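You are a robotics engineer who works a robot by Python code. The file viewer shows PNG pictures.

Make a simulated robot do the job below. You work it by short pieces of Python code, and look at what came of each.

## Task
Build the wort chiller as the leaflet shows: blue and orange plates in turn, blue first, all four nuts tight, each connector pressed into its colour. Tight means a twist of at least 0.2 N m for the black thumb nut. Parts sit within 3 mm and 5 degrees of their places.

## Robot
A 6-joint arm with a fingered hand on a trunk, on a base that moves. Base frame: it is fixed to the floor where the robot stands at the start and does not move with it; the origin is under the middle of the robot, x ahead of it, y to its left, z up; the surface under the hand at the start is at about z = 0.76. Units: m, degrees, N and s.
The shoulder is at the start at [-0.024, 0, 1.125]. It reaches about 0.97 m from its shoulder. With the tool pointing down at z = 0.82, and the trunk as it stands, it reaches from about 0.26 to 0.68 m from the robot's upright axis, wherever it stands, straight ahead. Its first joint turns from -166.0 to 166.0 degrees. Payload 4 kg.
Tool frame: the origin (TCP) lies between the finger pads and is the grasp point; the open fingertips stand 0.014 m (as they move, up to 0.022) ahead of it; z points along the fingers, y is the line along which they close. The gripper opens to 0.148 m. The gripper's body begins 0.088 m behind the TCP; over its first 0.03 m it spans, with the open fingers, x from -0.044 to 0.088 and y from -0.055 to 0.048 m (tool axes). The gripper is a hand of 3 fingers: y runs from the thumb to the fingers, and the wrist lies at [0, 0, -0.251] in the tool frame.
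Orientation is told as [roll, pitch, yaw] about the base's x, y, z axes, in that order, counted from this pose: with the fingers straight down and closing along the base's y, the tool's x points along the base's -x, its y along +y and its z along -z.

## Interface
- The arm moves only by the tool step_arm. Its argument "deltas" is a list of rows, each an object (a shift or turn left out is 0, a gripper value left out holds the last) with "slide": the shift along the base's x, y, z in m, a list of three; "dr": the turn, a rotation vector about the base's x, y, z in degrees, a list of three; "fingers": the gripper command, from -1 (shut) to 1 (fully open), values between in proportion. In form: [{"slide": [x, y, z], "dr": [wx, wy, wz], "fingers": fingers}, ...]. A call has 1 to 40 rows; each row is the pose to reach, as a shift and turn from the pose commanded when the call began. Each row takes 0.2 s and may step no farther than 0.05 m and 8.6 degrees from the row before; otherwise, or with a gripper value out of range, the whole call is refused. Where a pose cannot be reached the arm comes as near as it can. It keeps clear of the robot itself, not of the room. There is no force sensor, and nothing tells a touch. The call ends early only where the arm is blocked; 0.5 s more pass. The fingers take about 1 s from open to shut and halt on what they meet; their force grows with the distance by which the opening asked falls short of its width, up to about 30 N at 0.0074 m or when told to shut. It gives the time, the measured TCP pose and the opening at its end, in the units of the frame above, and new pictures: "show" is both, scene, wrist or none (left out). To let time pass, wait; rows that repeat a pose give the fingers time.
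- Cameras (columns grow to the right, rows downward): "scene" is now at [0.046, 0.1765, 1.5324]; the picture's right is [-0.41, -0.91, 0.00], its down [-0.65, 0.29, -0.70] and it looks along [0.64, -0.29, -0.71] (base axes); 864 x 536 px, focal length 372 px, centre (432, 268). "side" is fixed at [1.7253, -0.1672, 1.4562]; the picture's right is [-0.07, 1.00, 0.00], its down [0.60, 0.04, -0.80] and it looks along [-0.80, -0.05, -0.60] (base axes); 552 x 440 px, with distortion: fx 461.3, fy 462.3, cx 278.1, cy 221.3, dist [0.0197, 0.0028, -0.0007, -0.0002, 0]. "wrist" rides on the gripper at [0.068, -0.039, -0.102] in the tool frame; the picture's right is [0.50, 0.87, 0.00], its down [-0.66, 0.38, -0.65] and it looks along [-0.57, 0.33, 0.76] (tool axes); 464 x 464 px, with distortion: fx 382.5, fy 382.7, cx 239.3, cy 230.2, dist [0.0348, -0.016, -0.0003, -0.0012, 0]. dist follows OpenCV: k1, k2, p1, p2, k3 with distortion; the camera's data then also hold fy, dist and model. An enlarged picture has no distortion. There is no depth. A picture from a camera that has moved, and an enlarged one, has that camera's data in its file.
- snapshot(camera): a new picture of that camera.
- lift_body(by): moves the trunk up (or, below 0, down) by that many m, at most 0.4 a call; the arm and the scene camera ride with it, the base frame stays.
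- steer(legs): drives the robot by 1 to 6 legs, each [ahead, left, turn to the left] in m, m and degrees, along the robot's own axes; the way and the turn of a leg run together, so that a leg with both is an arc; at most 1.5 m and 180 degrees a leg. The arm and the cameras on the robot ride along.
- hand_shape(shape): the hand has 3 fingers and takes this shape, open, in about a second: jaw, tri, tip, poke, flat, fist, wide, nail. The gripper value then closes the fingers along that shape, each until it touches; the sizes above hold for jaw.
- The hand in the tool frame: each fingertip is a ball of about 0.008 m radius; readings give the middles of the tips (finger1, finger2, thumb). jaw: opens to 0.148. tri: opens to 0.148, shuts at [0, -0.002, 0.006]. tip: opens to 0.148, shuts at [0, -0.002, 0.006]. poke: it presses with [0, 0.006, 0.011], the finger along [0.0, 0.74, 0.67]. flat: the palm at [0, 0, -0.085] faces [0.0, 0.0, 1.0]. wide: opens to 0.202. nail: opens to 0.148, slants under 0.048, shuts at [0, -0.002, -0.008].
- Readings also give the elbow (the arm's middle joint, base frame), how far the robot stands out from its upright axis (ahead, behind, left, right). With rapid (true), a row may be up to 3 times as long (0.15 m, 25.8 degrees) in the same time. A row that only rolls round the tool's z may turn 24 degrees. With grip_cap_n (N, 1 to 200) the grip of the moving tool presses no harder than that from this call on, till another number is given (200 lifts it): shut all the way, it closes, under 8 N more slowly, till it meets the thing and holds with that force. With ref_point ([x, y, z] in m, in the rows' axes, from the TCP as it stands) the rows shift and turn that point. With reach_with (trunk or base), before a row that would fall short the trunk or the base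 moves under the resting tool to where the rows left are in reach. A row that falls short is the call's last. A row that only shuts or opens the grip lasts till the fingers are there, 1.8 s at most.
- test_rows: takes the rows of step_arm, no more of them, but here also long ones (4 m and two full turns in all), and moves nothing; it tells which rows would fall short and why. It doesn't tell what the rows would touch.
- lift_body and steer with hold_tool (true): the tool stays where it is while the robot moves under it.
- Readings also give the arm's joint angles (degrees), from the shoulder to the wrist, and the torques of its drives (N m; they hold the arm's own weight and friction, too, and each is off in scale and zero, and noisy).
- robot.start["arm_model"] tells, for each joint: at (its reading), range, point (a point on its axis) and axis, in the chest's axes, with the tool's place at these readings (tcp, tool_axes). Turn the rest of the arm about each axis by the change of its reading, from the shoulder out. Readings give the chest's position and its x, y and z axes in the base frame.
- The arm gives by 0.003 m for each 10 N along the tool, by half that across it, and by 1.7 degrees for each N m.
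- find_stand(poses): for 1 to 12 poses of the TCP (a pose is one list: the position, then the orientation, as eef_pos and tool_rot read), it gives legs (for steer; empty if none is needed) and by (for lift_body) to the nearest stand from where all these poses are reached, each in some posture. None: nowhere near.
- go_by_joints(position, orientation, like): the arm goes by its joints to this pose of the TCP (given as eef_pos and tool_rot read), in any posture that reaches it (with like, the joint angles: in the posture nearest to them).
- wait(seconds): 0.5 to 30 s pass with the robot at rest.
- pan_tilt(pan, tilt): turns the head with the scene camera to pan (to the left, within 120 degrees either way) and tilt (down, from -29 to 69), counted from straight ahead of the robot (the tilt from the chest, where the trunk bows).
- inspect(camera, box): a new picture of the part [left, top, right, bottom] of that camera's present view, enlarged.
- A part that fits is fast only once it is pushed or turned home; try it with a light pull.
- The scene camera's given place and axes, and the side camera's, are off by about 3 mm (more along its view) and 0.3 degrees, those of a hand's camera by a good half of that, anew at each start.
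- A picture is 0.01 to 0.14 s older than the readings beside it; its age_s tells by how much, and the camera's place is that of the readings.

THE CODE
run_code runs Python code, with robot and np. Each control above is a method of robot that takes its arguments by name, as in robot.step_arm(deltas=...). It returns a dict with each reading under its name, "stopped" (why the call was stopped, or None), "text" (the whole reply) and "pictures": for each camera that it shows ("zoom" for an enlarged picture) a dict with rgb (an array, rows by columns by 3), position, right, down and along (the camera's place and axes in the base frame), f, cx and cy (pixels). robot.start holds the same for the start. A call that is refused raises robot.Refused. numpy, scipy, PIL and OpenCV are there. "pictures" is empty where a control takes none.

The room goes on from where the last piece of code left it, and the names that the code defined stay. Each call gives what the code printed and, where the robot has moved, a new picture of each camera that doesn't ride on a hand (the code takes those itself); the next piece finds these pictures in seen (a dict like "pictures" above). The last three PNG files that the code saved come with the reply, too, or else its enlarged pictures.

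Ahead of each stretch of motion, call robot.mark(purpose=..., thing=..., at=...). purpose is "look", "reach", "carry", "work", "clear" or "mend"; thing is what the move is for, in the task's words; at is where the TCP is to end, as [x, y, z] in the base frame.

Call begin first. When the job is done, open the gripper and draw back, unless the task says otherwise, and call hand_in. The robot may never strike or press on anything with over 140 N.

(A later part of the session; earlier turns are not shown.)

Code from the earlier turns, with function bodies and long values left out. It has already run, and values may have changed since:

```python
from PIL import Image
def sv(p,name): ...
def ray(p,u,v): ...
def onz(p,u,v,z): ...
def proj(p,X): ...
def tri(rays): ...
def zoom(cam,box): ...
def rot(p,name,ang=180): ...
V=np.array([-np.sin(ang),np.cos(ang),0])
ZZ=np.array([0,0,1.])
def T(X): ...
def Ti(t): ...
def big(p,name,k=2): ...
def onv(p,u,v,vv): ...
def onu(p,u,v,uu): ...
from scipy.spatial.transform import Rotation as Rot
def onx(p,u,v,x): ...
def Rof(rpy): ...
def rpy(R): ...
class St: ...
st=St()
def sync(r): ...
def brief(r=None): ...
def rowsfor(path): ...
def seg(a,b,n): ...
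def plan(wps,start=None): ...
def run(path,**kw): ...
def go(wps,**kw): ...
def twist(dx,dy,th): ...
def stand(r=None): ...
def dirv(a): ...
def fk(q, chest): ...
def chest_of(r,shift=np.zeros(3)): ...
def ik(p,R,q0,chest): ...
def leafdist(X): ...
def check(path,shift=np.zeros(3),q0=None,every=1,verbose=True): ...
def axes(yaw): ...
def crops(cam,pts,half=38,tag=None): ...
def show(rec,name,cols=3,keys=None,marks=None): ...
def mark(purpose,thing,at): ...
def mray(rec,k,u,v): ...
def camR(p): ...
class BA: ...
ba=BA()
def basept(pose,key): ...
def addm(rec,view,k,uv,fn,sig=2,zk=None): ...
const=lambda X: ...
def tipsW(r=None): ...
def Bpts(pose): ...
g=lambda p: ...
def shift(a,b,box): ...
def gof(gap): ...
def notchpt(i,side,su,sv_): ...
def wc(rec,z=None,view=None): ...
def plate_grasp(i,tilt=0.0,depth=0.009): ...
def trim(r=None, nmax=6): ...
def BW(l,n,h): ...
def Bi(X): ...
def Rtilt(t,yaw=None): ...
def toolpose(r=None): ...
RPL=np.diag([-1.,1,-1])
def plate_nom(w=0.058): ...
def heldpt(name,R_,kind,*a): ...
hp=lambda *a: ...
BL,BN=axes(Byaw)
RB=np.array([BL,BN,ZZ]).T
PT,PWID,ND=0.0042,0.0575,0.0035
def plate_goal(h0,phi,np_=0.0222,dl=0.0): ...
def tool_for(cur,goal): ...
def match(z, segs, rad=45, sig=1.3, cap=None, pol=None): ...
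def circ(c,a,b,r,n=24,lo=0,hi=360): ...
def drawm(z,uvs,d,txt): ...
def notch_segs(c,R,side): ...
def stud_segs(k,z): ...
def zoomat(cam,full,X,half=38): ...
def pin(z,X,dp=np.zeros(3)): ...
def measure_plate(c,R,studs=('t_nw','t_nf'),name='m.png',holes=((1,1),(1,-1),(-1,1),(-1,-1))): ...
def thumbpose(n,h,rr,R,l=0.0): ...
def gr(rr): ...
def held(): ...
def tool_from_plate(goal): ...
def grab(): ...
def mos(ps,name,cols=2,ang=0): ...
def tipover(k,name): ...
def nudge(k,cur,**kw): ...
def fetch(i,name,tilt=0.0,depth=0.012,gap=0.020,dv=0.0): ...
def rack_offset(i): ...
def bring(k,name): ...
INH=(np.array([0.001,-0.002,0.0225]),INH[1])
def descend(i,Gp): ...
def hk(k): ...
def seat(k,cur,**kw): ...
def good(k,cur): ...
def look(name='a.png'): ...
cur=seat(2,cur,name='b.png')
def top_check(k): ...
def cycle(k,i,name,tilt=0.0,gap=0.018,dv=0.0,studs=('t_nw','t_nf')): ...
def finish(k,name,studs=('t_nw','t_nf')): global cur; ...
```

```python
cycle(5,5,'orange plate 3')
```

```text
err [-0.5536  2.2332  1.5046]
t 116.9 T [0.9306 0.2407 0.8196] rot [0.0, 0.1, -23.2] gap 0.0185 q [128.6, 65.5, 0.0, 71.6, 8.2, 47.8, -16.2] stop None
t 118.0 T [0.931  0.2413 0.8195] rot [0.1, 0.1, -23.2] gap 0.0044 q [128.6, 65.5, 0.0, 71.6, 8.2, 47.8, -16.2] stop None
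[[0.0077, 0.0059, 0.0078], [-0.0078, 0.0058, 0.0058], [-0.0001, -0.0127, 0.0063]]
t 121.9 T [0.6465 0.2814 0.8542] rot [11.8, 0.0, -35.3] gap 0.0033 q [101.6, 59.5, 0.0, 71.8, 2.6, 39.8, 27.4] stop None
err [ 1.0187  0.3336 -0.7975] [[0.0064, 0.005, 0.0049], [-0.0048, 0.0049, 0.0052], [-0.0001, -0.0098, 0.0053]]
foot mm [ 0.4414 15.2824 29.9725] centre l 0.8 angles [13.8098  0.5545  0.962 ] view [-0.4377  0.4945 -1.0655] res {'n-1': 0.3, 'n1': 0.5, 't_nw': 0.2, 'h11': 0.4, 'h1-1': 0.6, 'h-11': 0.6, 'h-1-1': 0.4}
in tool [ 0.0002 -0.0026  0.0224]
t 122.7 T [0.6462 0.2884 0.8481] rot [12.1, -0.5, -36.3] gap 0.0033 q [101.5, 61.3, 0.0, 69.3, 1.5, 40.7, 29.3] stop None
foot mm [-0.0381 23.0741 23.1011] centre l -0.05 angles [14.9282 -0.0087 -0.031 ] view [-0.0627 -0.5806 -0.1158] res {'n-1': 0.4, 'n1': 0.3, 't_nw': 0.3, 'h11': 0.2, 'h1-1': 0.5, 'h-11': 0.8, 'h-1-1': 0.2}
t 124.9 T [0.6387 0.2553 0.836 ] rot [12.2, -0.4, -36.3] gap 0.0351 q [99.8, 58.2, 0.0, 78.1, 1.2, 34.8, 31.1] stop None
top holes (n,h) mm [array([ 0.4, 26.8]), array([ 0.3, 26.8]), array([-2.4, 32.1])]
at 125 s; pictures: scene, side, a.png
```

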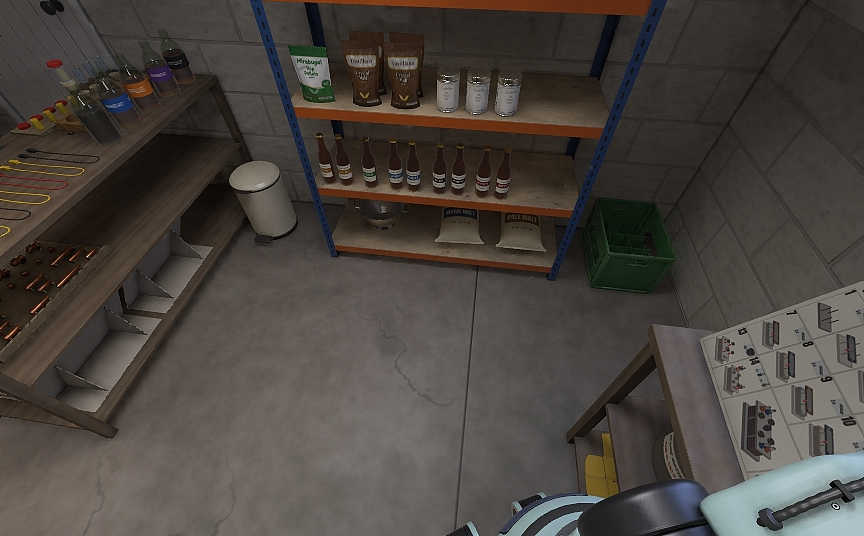

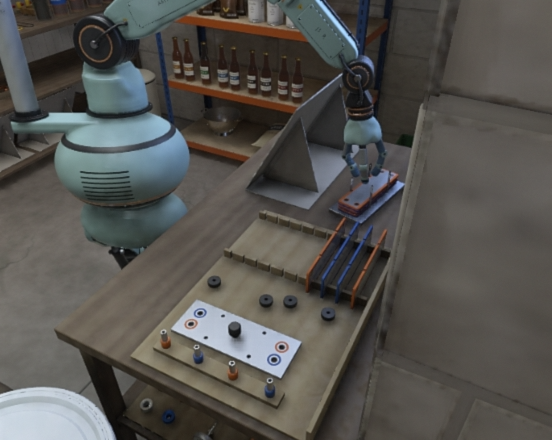

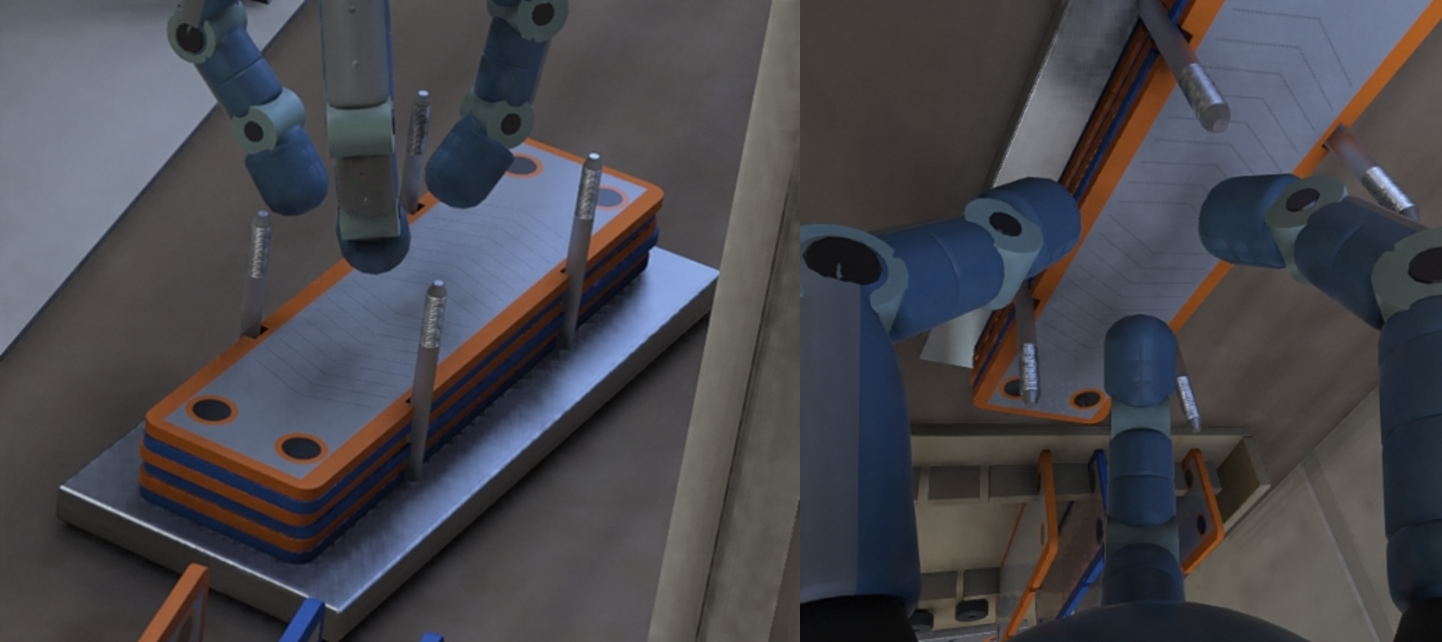

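```python
def hk(k): return 0.0004+0.0044*k
def top_check(k):
    Df=robot.snapshot(camera='side')['pictures']['side']; z=zoomat('side',Df,BW(0,0,0.03),half=36); out=[]
    for sx,sn in ((1,1),(1,-1)):
        X=BW(sx*0.0881,sn*0.015,0.00445*(k+1)); d,sc,_=match(z,[circ(X,BL,BN,0.0058)],rad=14,sig=0.8)
        o,dd=ray(z,*(pin(z,X)+d)); Y=o+dd*((X-o)@BL)/(dd@BL); out.append(np.round((Bi(Y)-[0,sn*0.015,0])[1:]*1e3,1))
    print('top holes (n,h) mm',out)
cycle(6,7,'blue plate 4',gap=0.015,dv=0.0003)
Image.open('m.jpg').save('b.png')
```

```text
err [ 1.0312 -1.1958 -1.1954]
t 128.3 T [0.9318 0.3087 0.818 ] rot [0.0, 0.1, -23.3] gap 0.0142 q [127.6, 77.8, 0.0, 44.8, 6.9, 62.3, -12.9] stop None
t 129.2 T [0.932  0.3087 0.8181] rot [0.0, 0.1, -23.3] gap 0.0041 q [127.6, 77.8, 0.0, 44.9, 6.9, 62.2, -12.9] stop None
[[0.0081, 0.0042, 0.005], [-0.0041, 0.0048, 0.0058], [0.0001, -0.0115, 0.0058]]
t 133.2 T [0.6439 0.2829 0.8603] rot [11.9, -0.3, -35.7] gap 0.0047 q [101.5, 59.2, 0.0, 71.4, 2.1, 40.6, 28.2] stop None
err [-1.8421  1.2368  1.1025] [[0.0062, 0.0036, 0.0051], [-0.0053, 0.0034, 0.0056], [-0.0001, -0.0113, 0.0054]]
foot mm [-0.5163 14.6885 35.9384] centre l -1.03 angles [14.1515 -1.1298  0.4881] view [0.3077 0.3162 0.4032] res {'n-1': 0.2, 'n1': 0.4, 't_nw': 0.1, 'h11': 0.4, 'h1-1': 0.3, 'h-11': 0.5, 'h-1-1': 0.2}
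in tool [ 0.002  -0.003   0.0205]
t 134.1 T [0.6483 0.2892 0.8512] rot [12.1, 1.0, -36.2] gap 0.0048 q [102.1, 60.7, 0.0, 70.2, 3.5, 39.8, 27.1] stop None
foot mm [-0.0851 22.3859 27.4025] centre l -0.08 angles [14.6607  0.0176 -0.0826] view [0.5448 0.4685 0.3303] res {'n-1': 0.1, 'n1': 0.2, 't_nw': 0.1, 'h11': 0.3, 'h1-1': 0.3, 'h-11': 0.5, 'h-1-1': 0.3}
t 136.4 T [0.642  0.2561 0.8403] rot [12.1, 0.9, -36.1] gap 0.0343 q [100.5, 57.5, 0.0, 79.1, 3.6, 34.0, 28.5] stop None
top holes (n,h) mm [array([ 0.1, 31.6]), array([ 0. , 31.7])]
at 136 s; pictures: scene, side, a.png, b.png
```

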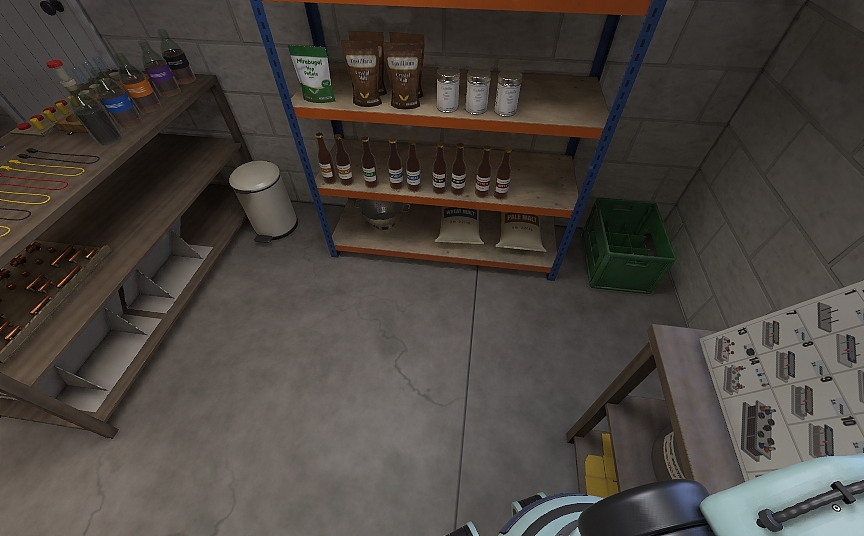

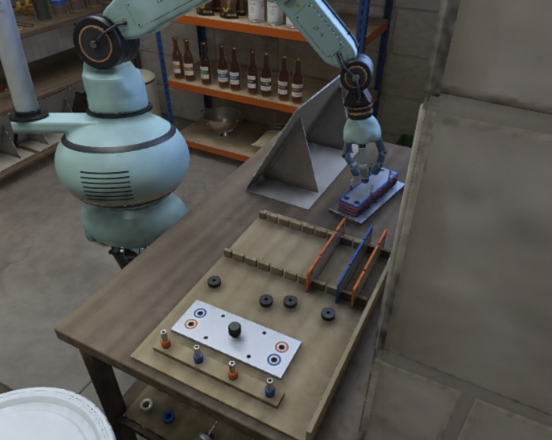

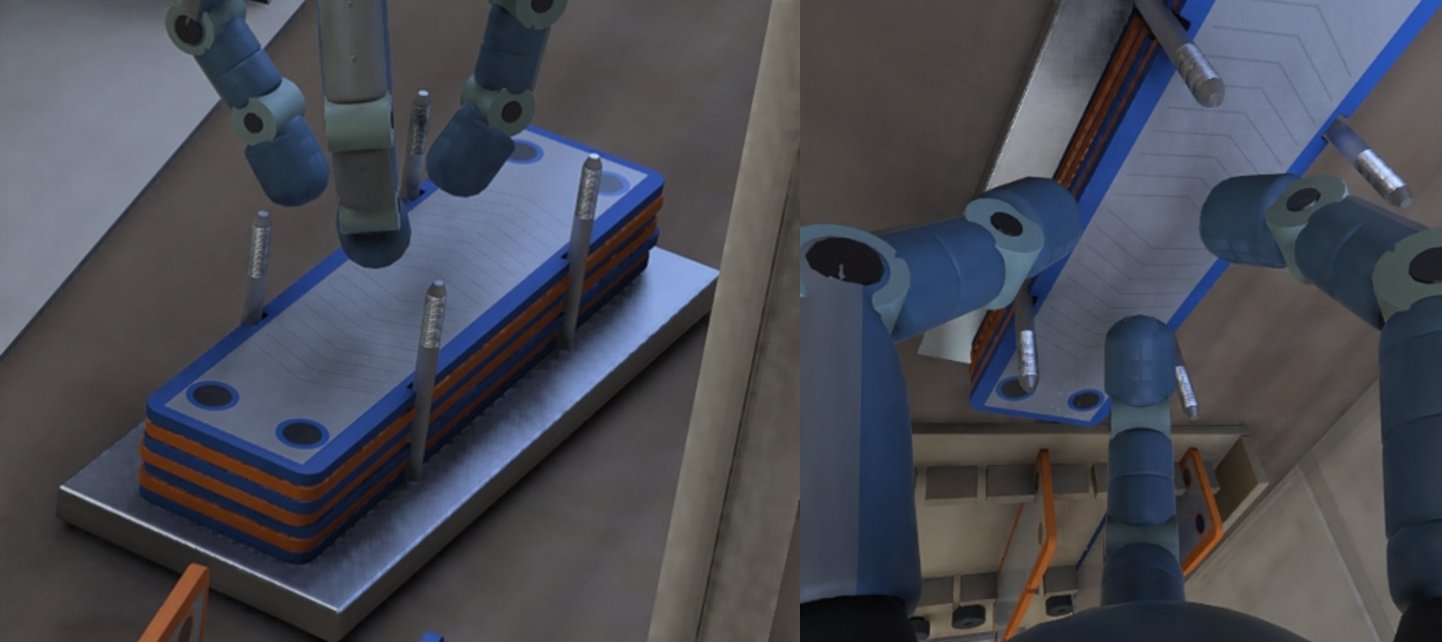

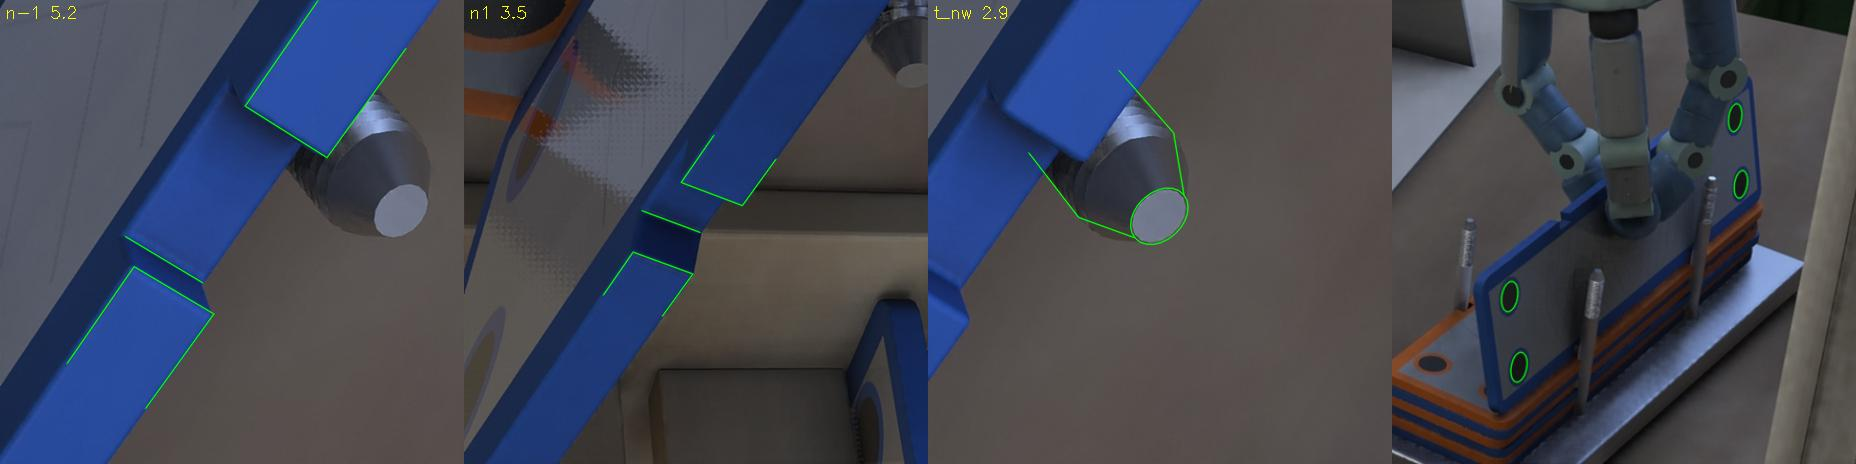

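```python
_mp=measure_plate
def measure_plate(c,R,studs=('t_nw',),**kw):
    cam=st.p+st.R@np.array([0.068,-0.039,-0.102]); ok=[]
    for k in studs:
        X=basept('B0',k)(ba.par); a=R.T@(cam-c); b=R.T@(X-c)
        if b[1]>0:
            s=(PT/2-a[1])/(b[1]-a[1]); zc=(a+s*(b-a))[2]
            if zc<PWID/2+0.0035: continue
        ok.append(k)
    return _mp(c,R,studs=tuple(ok),**kw)
def hk(k): return 0.0003+0.00447*k
cycle(7,6,'orange plate 4')
```

```text
err [0.5658 1.5211 0.6046]
t 139.8 T [0.9312 0.2758 0.8197] rot [0.1, -0.1, -23.5] gap 0.0189 q [128.0, 70.8, 0.0, 60.0, 7.4, 54.1, -14.3] stop None
t 140.9 T [0.9312 0.2754 0.8195] rot [0.1, -0.1, -23.5] gap 0.0043 q [128.0, 70.8, 0.0, 60.0, 7.4, 54.1, -14.3] stop None
[[0.007, 0.0053, 0.005], [-0.0053, 0.0059, 0.0053], [0.0004, -0.0117, 0.0055]]
t 144.7 T [0.6437 0.2804 0.8643] rot [12.0, 0.0, -35.3] gap 0.0048 q [101.6, 58.6, 0.0, 71.8, 2.4, 40.6, 27.5] stop None
err [-1.4555 -1.1923  0.9025] [[0.0065, 0.004, 0.0043], [-0.0045, 0.0037, 0.0049], [-0.0007, -0.0111, 0.0066]]
foot mm [-0.8628 16.2868 32.3616] centre l -0.98 angles [13.9511 -0.3337  0.623 ] view [-0.0156  2.3514 -3.6192] res {'n-1': 0.9, 'n1': 1.2, 't_nw': 0.4, 'h11': 0.4, 'h1-1': 0.9, 'h-11': 0.8, 'h-1-1': 0.8}
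in tool [ 0.002  -0.003   0.0285]
odd hold
at 145 s; pictures: scene, side, a.png, b.png
```

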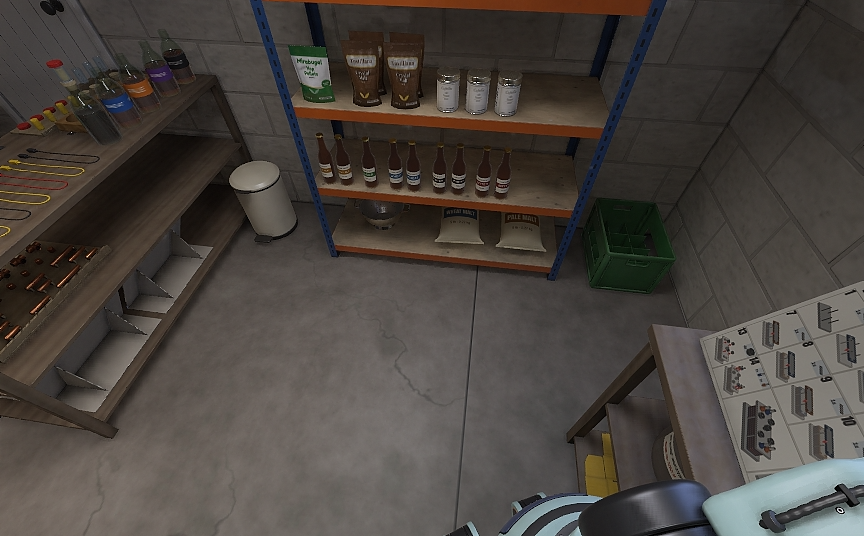

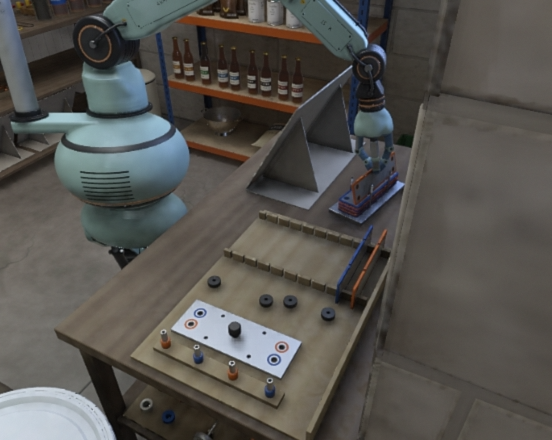

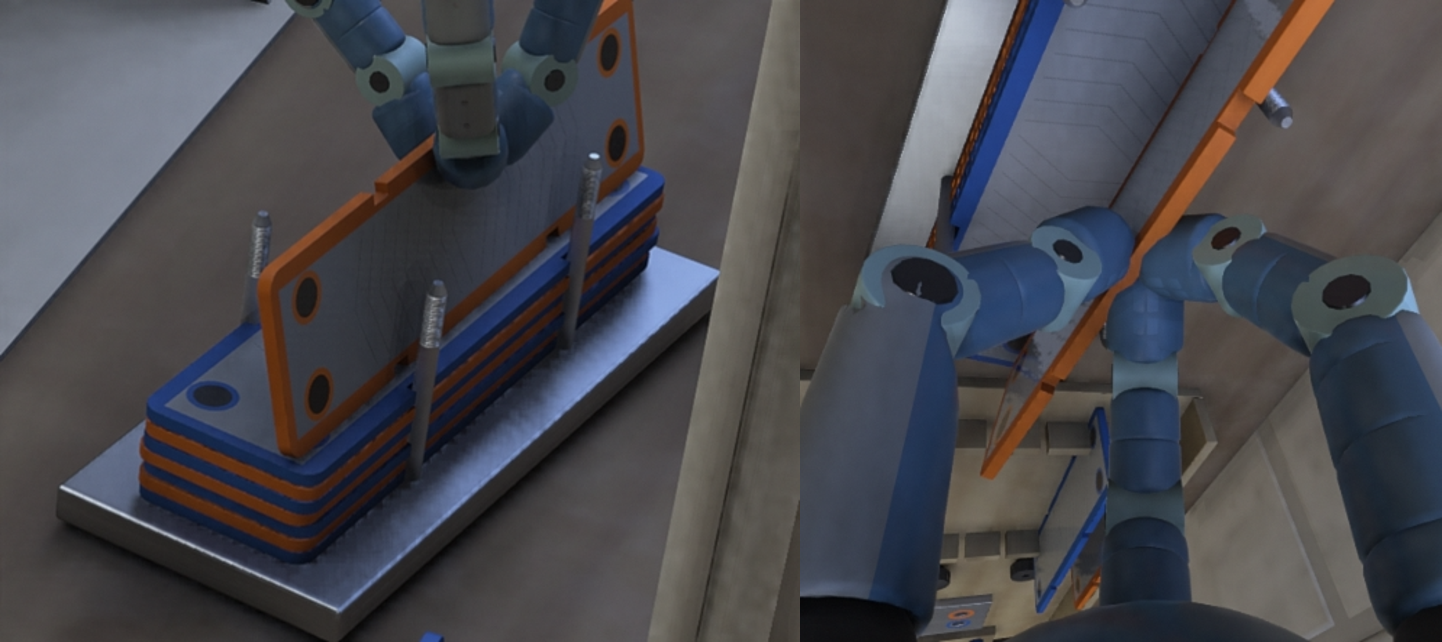

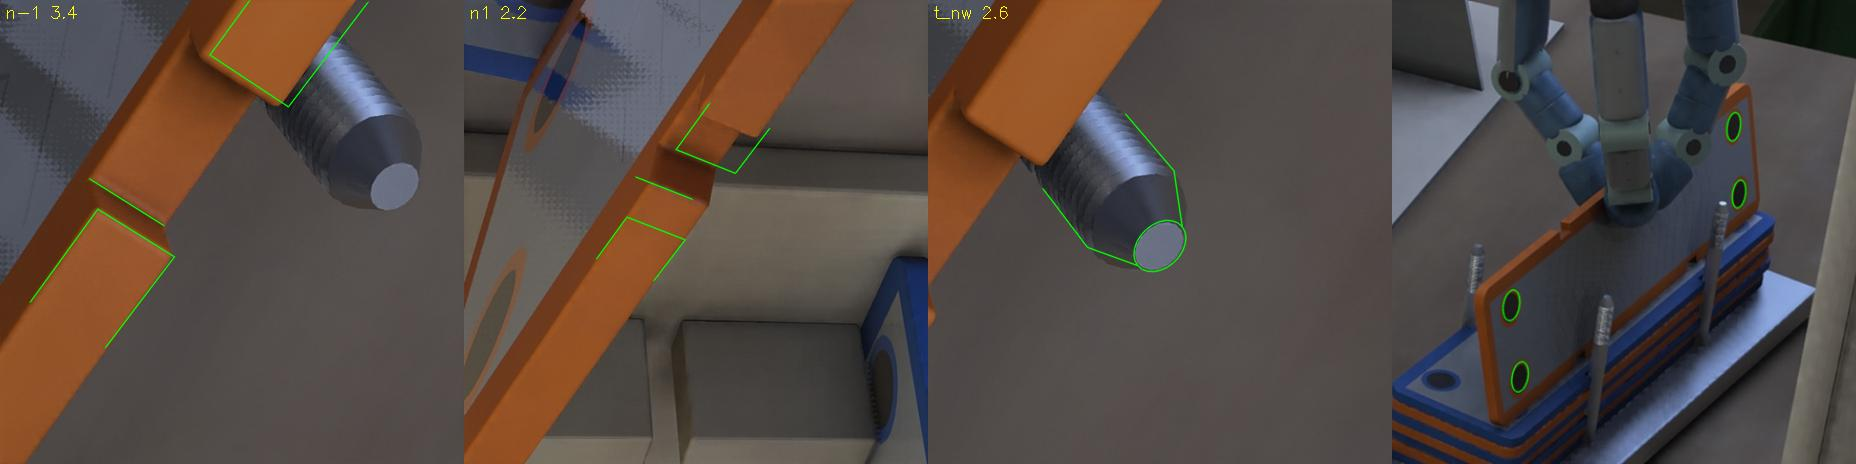

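```python
cur=measure_plate(*cur,name='m.jpg'); cur=measure_plate(*cur,name='b.png'); print('in tool',st.R.T@(cur[0]-st.p))
```

```text
foot mm [-1.0297 16.3993 31.8031] centre l -0.97 angles [14.1982 -0.0033  0.6853] view [-0.6145  0.1923 -0.6055] res {'n-1': 0.3, 'n1': 0.5, 't_nw': 0.3, 'h11': 0.5, 'h1-1': 0.6, 'h-11': 0.3, 'h-1-1': 0.3}
foot mm [-0.9935 16.4291 31.852 ] centre l -0.94 angles [14.2665 -0.0157  0.6695] view [-0.6369  0.1206 -0.5085] res {'n-1': 0.3, 'n1': 0.5, 't_nw': 0.3, 'h11': 0.5, 'h1-1': 0.6, 'h-11': 0.3, 'h-1-1': 0.3}
in tool [ 0.0019 -0.0031  0.029 ]
at 145 s; pictures: b.png
```

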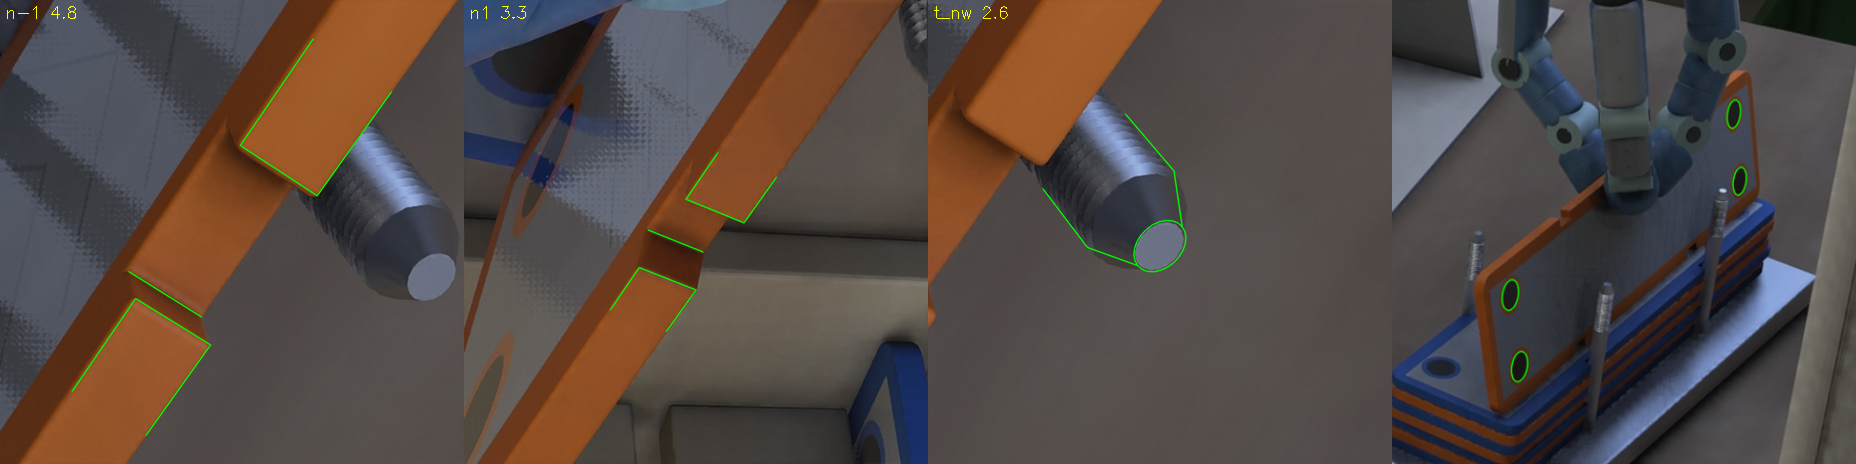

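```python
cur=seat(7,cur,name='m.jpg')
if good(7,cur): tipover(7,'orange plate 4'); top_check(7)
else: Image.open('m.jpg').save('b.png')
look()
```

```text
t 145.4 T [0.6462 0.2872 0.8654] rot [12.1, 0.0, -36.2] gap 0.0048 q [101.8, 59.5, 0.0, 70.1, 2.2, 41.6, 28.5] stop None
foot mm [-0.3217 21.1666 31.8439] centre l -0.34 angles [13.5636 -0.0082 -0.2208] view [-0.7192 -0.1631 -0.7922] res {'n-1': 0.2, 'n1': 0.4, 't_nw': 0.2, 'h11': 0.2, 'h1-1': 0.5, 'h-11': 0.5, 'h-1-1': 0.2}
t 147.7 T [0.6407 0.2547 0.8431] rot [12.1, 0.0, -36.2] gap 0.0334 q [100.1, 57.3, 0.0, 78.6, 2.0, 35.2, 30.1] stop None
top holes (n,h) mm [array([-0.2, 36.1]), array([-0.3, 36.3])]
at 148 s; pictures: scene, side, a.png
```

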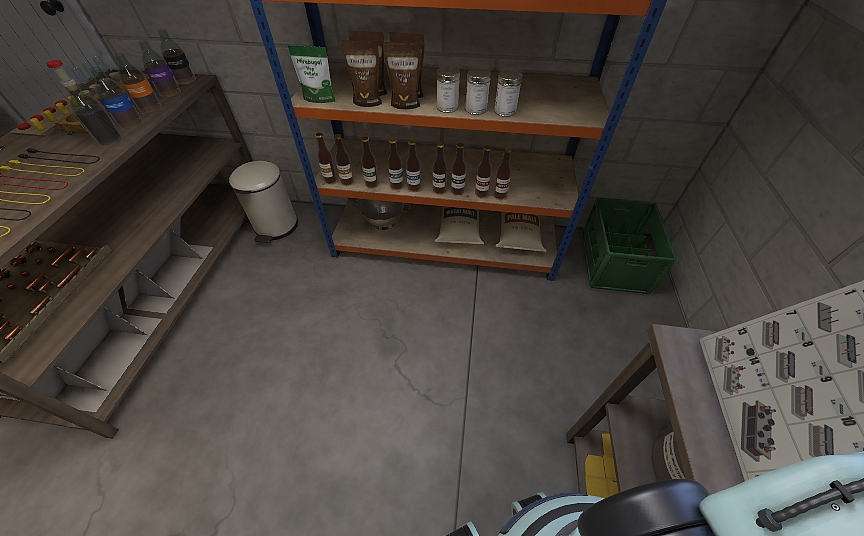

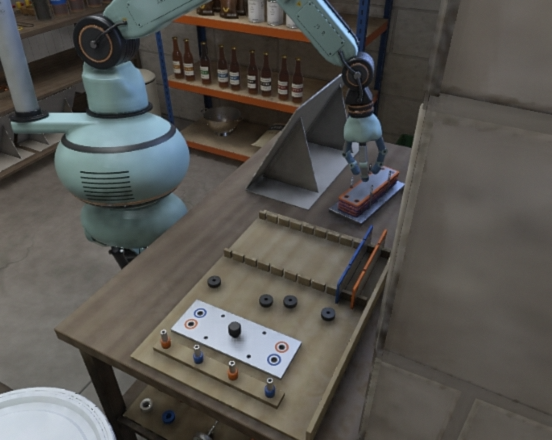

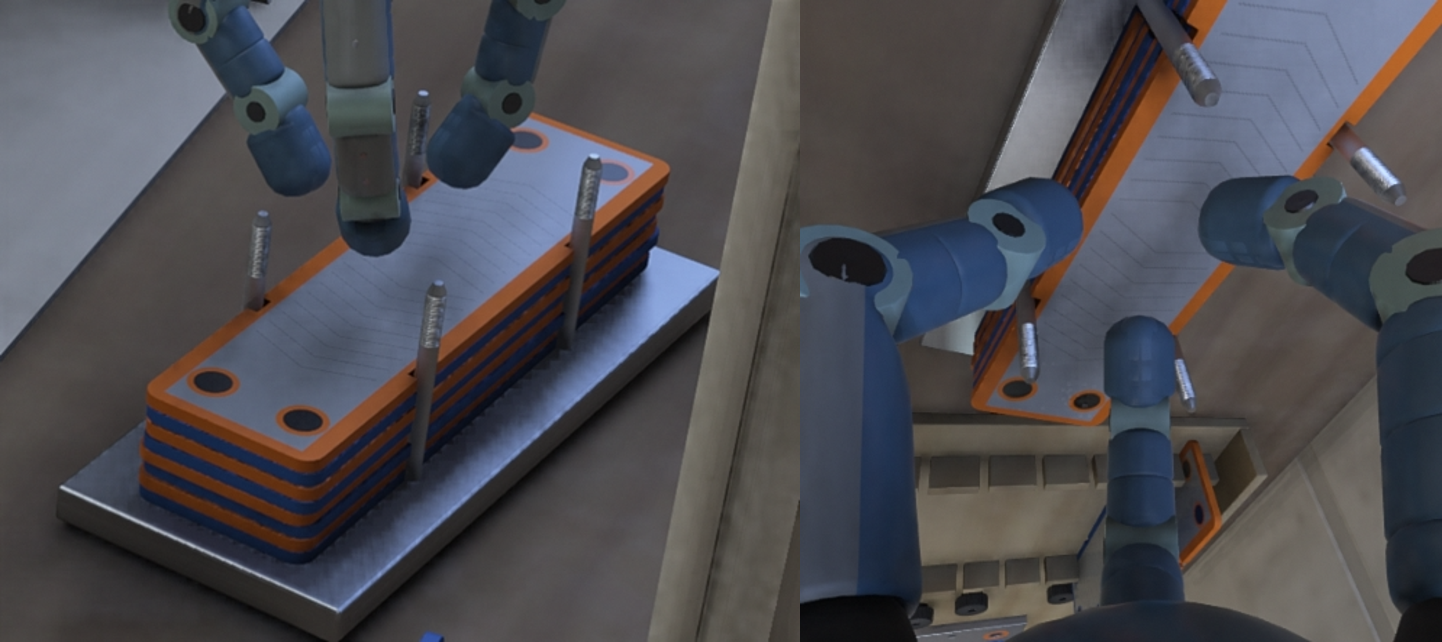

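```python
def hk(k): return 0.0003+0.0045*k
def inhand():
    c,R=held(); p,Rt=toolpose(); c=p+Rt@INH[0]; R=Rt@RPL@INH[1]
    Wf=robot.snapshot(camera='wrist')['pictures']['wrist']; out=[]
    for side in (-1,1):
        sg,X=notch_segs(c,R,side); z=zoomat('wrist',Wf,X); d,sc,uvs=match(z,sg,rad=110 if side<0 else 80)
        o,dd=ray(z,*(pin(z,X)+d)); Y=o+dd*((X-o)@R[:,1])/(dd@R[:,1]); out.append((np.round(Rt.T@(Y-X)*1e3,1),round(float(sc),1)))
    print('in hand shift mm',out); return Wf
def bring(k,name,lifted=False):
    pg,Rg=tool_from_plate(plate_goal(hk(k)+0.009,14.0,np_=0.016))
    mark('carry',name,pg+BN*0.006-ZZ*0.009)
    p1=st.p.copy(); wps=[]
    if not lifted: wps=[(p1+[0,0,0.03],None,None,0.01),(p1+[0,0,0.08],None,None,0.03)]
    wps+=[(Ti((0.79,0.28,0.912)),Rtilt(9,-29),None,0.04),(np.r_[pg[:2],0.908]+BL*0.012,Rg,None,0.04),(pg+ZZ*0.015+BL*0.003,None,None,0.025),(pg,None,None,0.008)]
    r=go(wps); brief(); print('err',RB.T@(np.array(r['eef_pos'])-st.p)*1e3,r['fingertips']); return r
path,Gp=fetch(8,'blue plate 5',tilt=4,gap=0.018)
path2=path+plan([(Gp,None,None),(Gp+[0,0,0.03],None,None),(Gp+[0,0,0.08]-V*0.02,None,None)],start=path[-1])
print(robot.test_rows(deltas=rowsfor(path2))['text'][:200])
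r=run(path); print('err',T(trim()[0])*1e3); descend(8,Gp); grab(); w1_=inhand()
mark('carry','blue plate 5',BW(0,0.015,0.087))
r=go([(st.p+[0,0,0.03],None,None,0.01),(st.p+[0,0,0.08]-V*0.02,None,None,0.03)]); brief(); print(r['fingertips']); w2_=inhand()
mos([w1_,w2_],'a.png')
```

```text
every row is in reach
fingertips at the last pose, as now bent (base frame): [[0.967, -0.049, 0.894], [1.006, -0.066, 0.894], [0.971, -0.092, 0.891]]
err [-0.7433  0.0865 -1.6249]
t 151.2 T [0.9323 0.3394 0.8183] rot [4.3, 0.1, -23.4] gap 0.0181 q [127.4, 81.5, 0.0, 37.1, 7.7, 62.1, -12.6] stop None
t 152.1 T [0.9318 0.3394 0.8187] rot [4.4, 0.0, -23.4] gap 0.0021 q [127.4, 81.4, 0.0, 37.2, 7.7, 62.0, -12.6] stop None
[[0.0067, 0.0049, 0.0069], [-0.0067, 0.0054, 0.007], [0.0001, -0.0127, 0.0072]]
in hand shift mm [(array([-1.7,  0.3,  7.9]), 5.0), (array([-8.1,  0.2,  7.1]), 3.5)]
t 153.6 T [0.9322 0.3171 0.8992] rot [4.0, 0.0, -23.3] gap 0.0016 q [128.3, 68.5, 0.0, 50.4, 7.5, 62.0, -13.5] stop None
[[0.0049, 0.0052, 0.0043], [-0.0061, 0.0049, 0.0053], [0.0001, -0.0102, 0.0059]]
in hand shift mm [(array([ 1.3, -0.1, -4.1]), 4.7), (array([ 1.3, -0.1, -2.9]), 4.2)]
at 154 s; pictures: scene, side, a.png
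```

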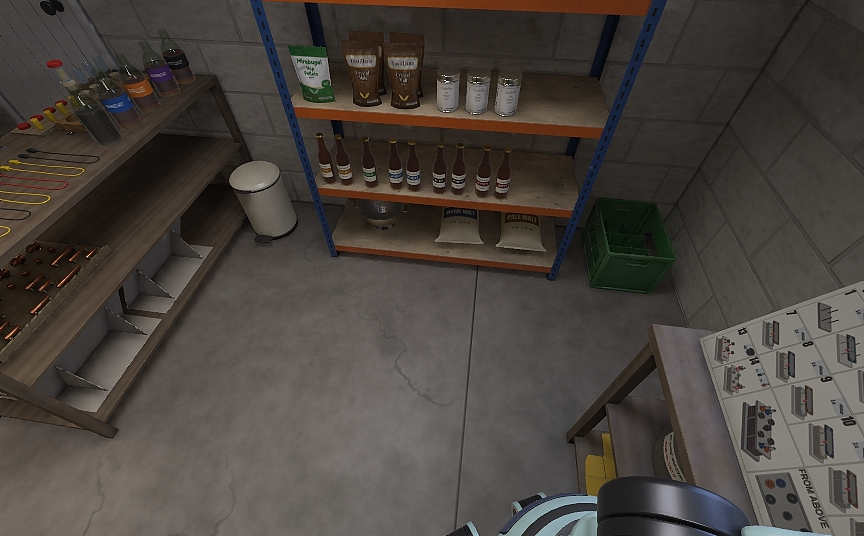

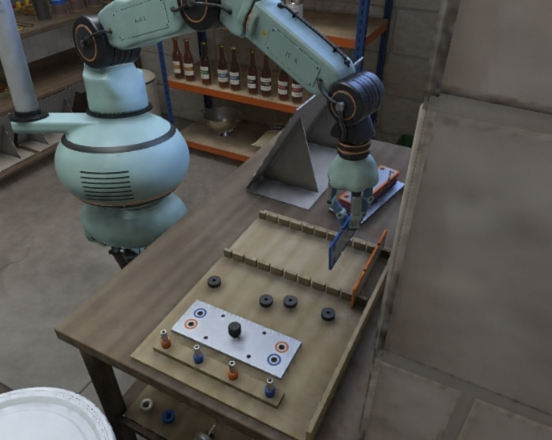

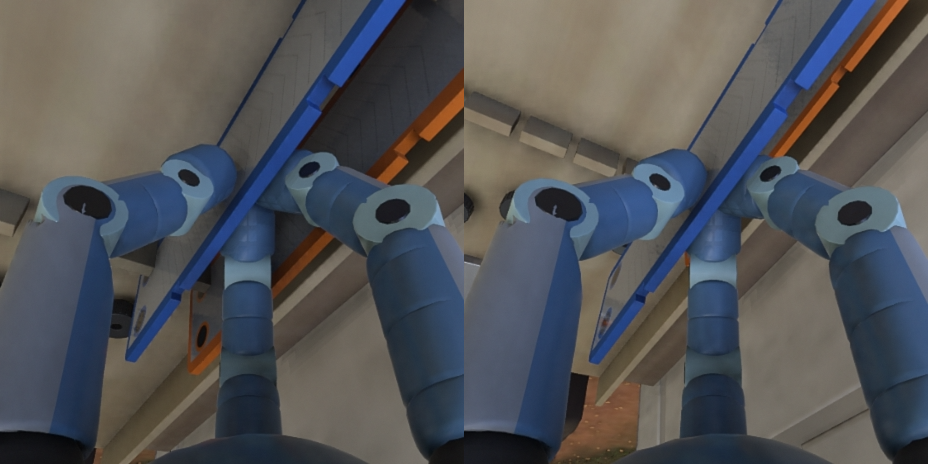

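```python
def finish(k,name,lifted=False):
    global cur
    r=bring(k,name,lifted)
    if r['stopped']: return
    cur=measure_plate(*held(),name='m.jpg'); cur=measure_plate(*cur,name='m.jpg'); it=st.R.T@(cur[0]-st.p); print('in tool',it)
    if np.abs(it-INH[0]).max()>0.005: print('odd hold'); look(); Image.open('m.jpg').save('b.png'); return
    cur=seat(k,cur,name='m.jpg')
    if good(k,cur): tipover(k,name); top_check(k)
    else: print('not good'); Image.open('m.jpg').save('b.png')
    look()
finish(8,'blue plate 5',True)
```

```text
t 156.1 T [0.6446 0.2791 0.8712] rot [12.1, 0.0, -35.6] gap 0.002 q [101.5, 57.8, 0.0, 72.4, 2.3, 40.8, 28.0] stop None
err [-0.3383 -2.2372  0.9025] [[0.0051, 0.0033, 0.0042], [-0.0049, 0.0034, 0.005], [-0.0002, -0.007, 0.0053]]
foot mm [-5.6259  9.4917 43.4464] centre l -4.98 angles [12.1974  1.0514  1.7751] view [ 0.6765  2.7484 -9.6321] res {'n-1': 0.5, 'n1': 1.1, 'h11': 8.4, 'h1-1': 1.1, 'h-11': 3.7, 'h-1-1': 32.5}
foot mm [-5.0213 11.4003 46.4485] centre l -3.79 angles [19.4329  2.1407  1.4618] view [-0.0339 -2.9585  4.7033] res {'n-1': 1.8, 'n1': 8.4, 't_nw': 0.5, 'h11': 31.2, 'h1-1': 11.9, 'h-11': 7.4, 'h-1-1': 17.3}
in tool [ 0.0048 -0.009   0.0205]
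odd hold
at 156 s; pictures: scene, side, a.png, b.png
```

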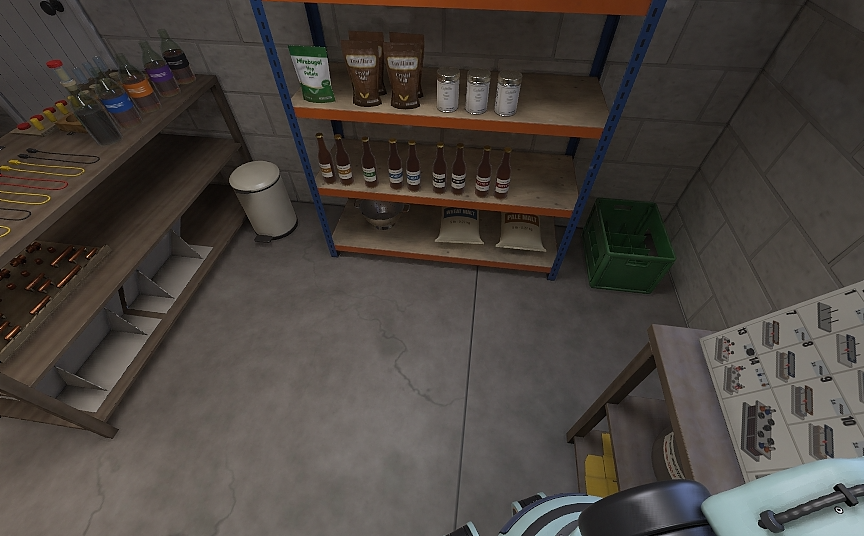

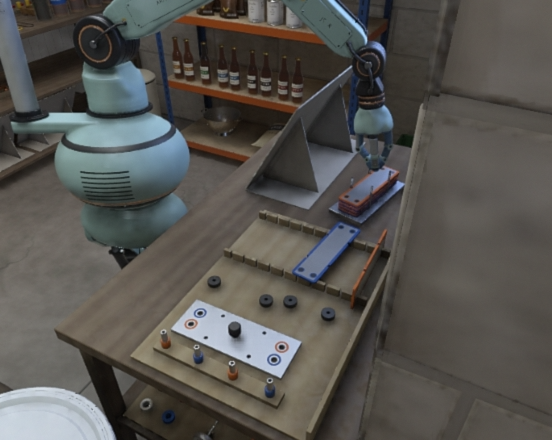

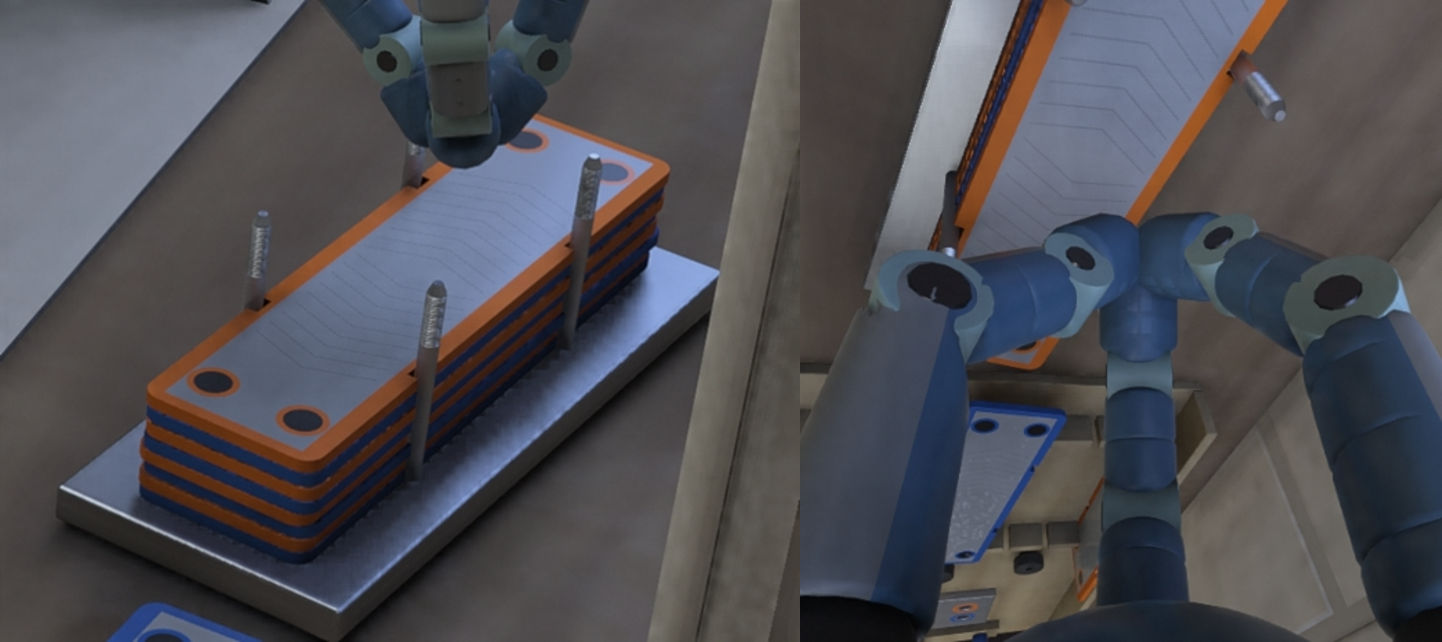

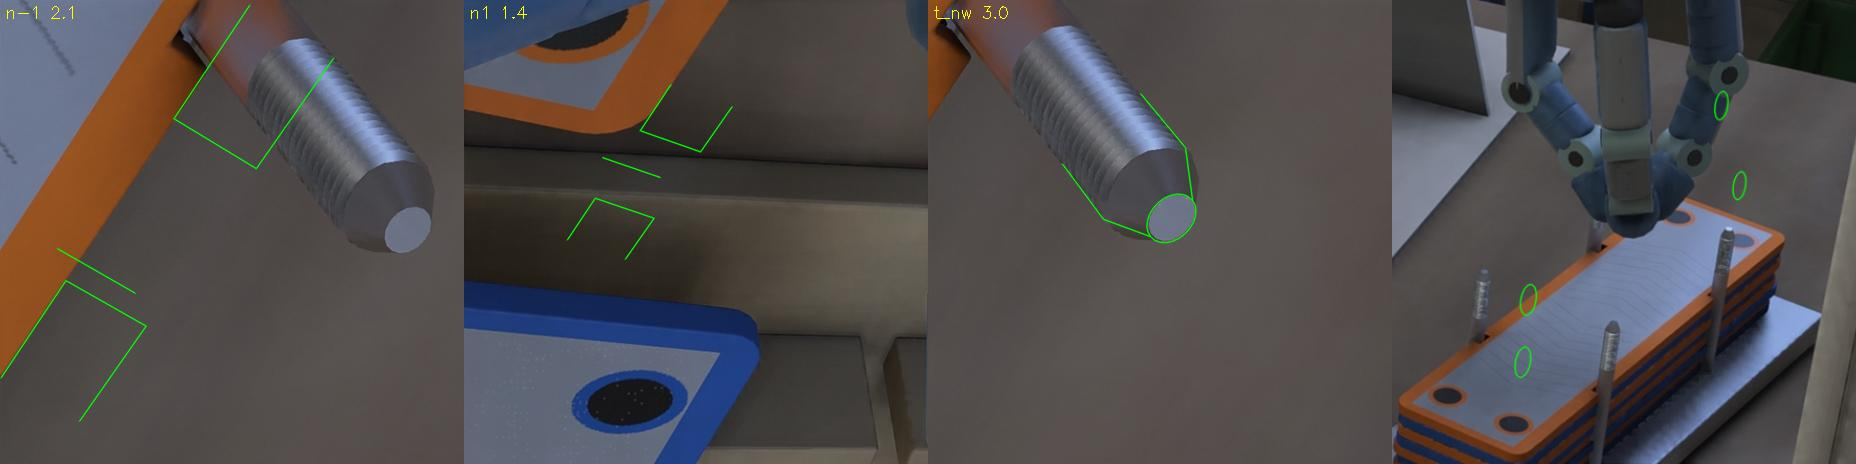

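```python
Df=robot.snapshot(camera='side')['pictures']['side']
zs=zoomat('side',Df,Ti((0.915,0.28,0.79)),half=38); big(zs,'b.png')
qD=ba.corr(ba.par,'side',None,Df,Df); c0=onz(qD,327,252,0.791); print(T(c0))
mark('mend','blue plate 5',c0)
r=go([(st.p+[0,0,0.015],None,None),(Ti((0.78,0.28,0.89)),Rtilt(5,-30),0.0,0.045),(Ti((0.90,0.285,0.875)),Rof([0,0,-25]),gof(0.10),0.045)]); brief(); print(trim()[0])
big(robot.snapshot(camera='wrist')['pictures']['wrist'],'a.png')
```

```text
[0.9213 0.2684 0.791 ]
t 158.1 T [0.8997 0.2844 0.8755] rot [0.2, -0.1, -25.0] gap 0.099 q [125.6, 65.7, 0.0, 59.7, 7.3, 59.0, -9.8] stop None
[-0.0005 -0.0004  0.0005]
at 158 s; pictures: scene, side, b.png, a.png
```

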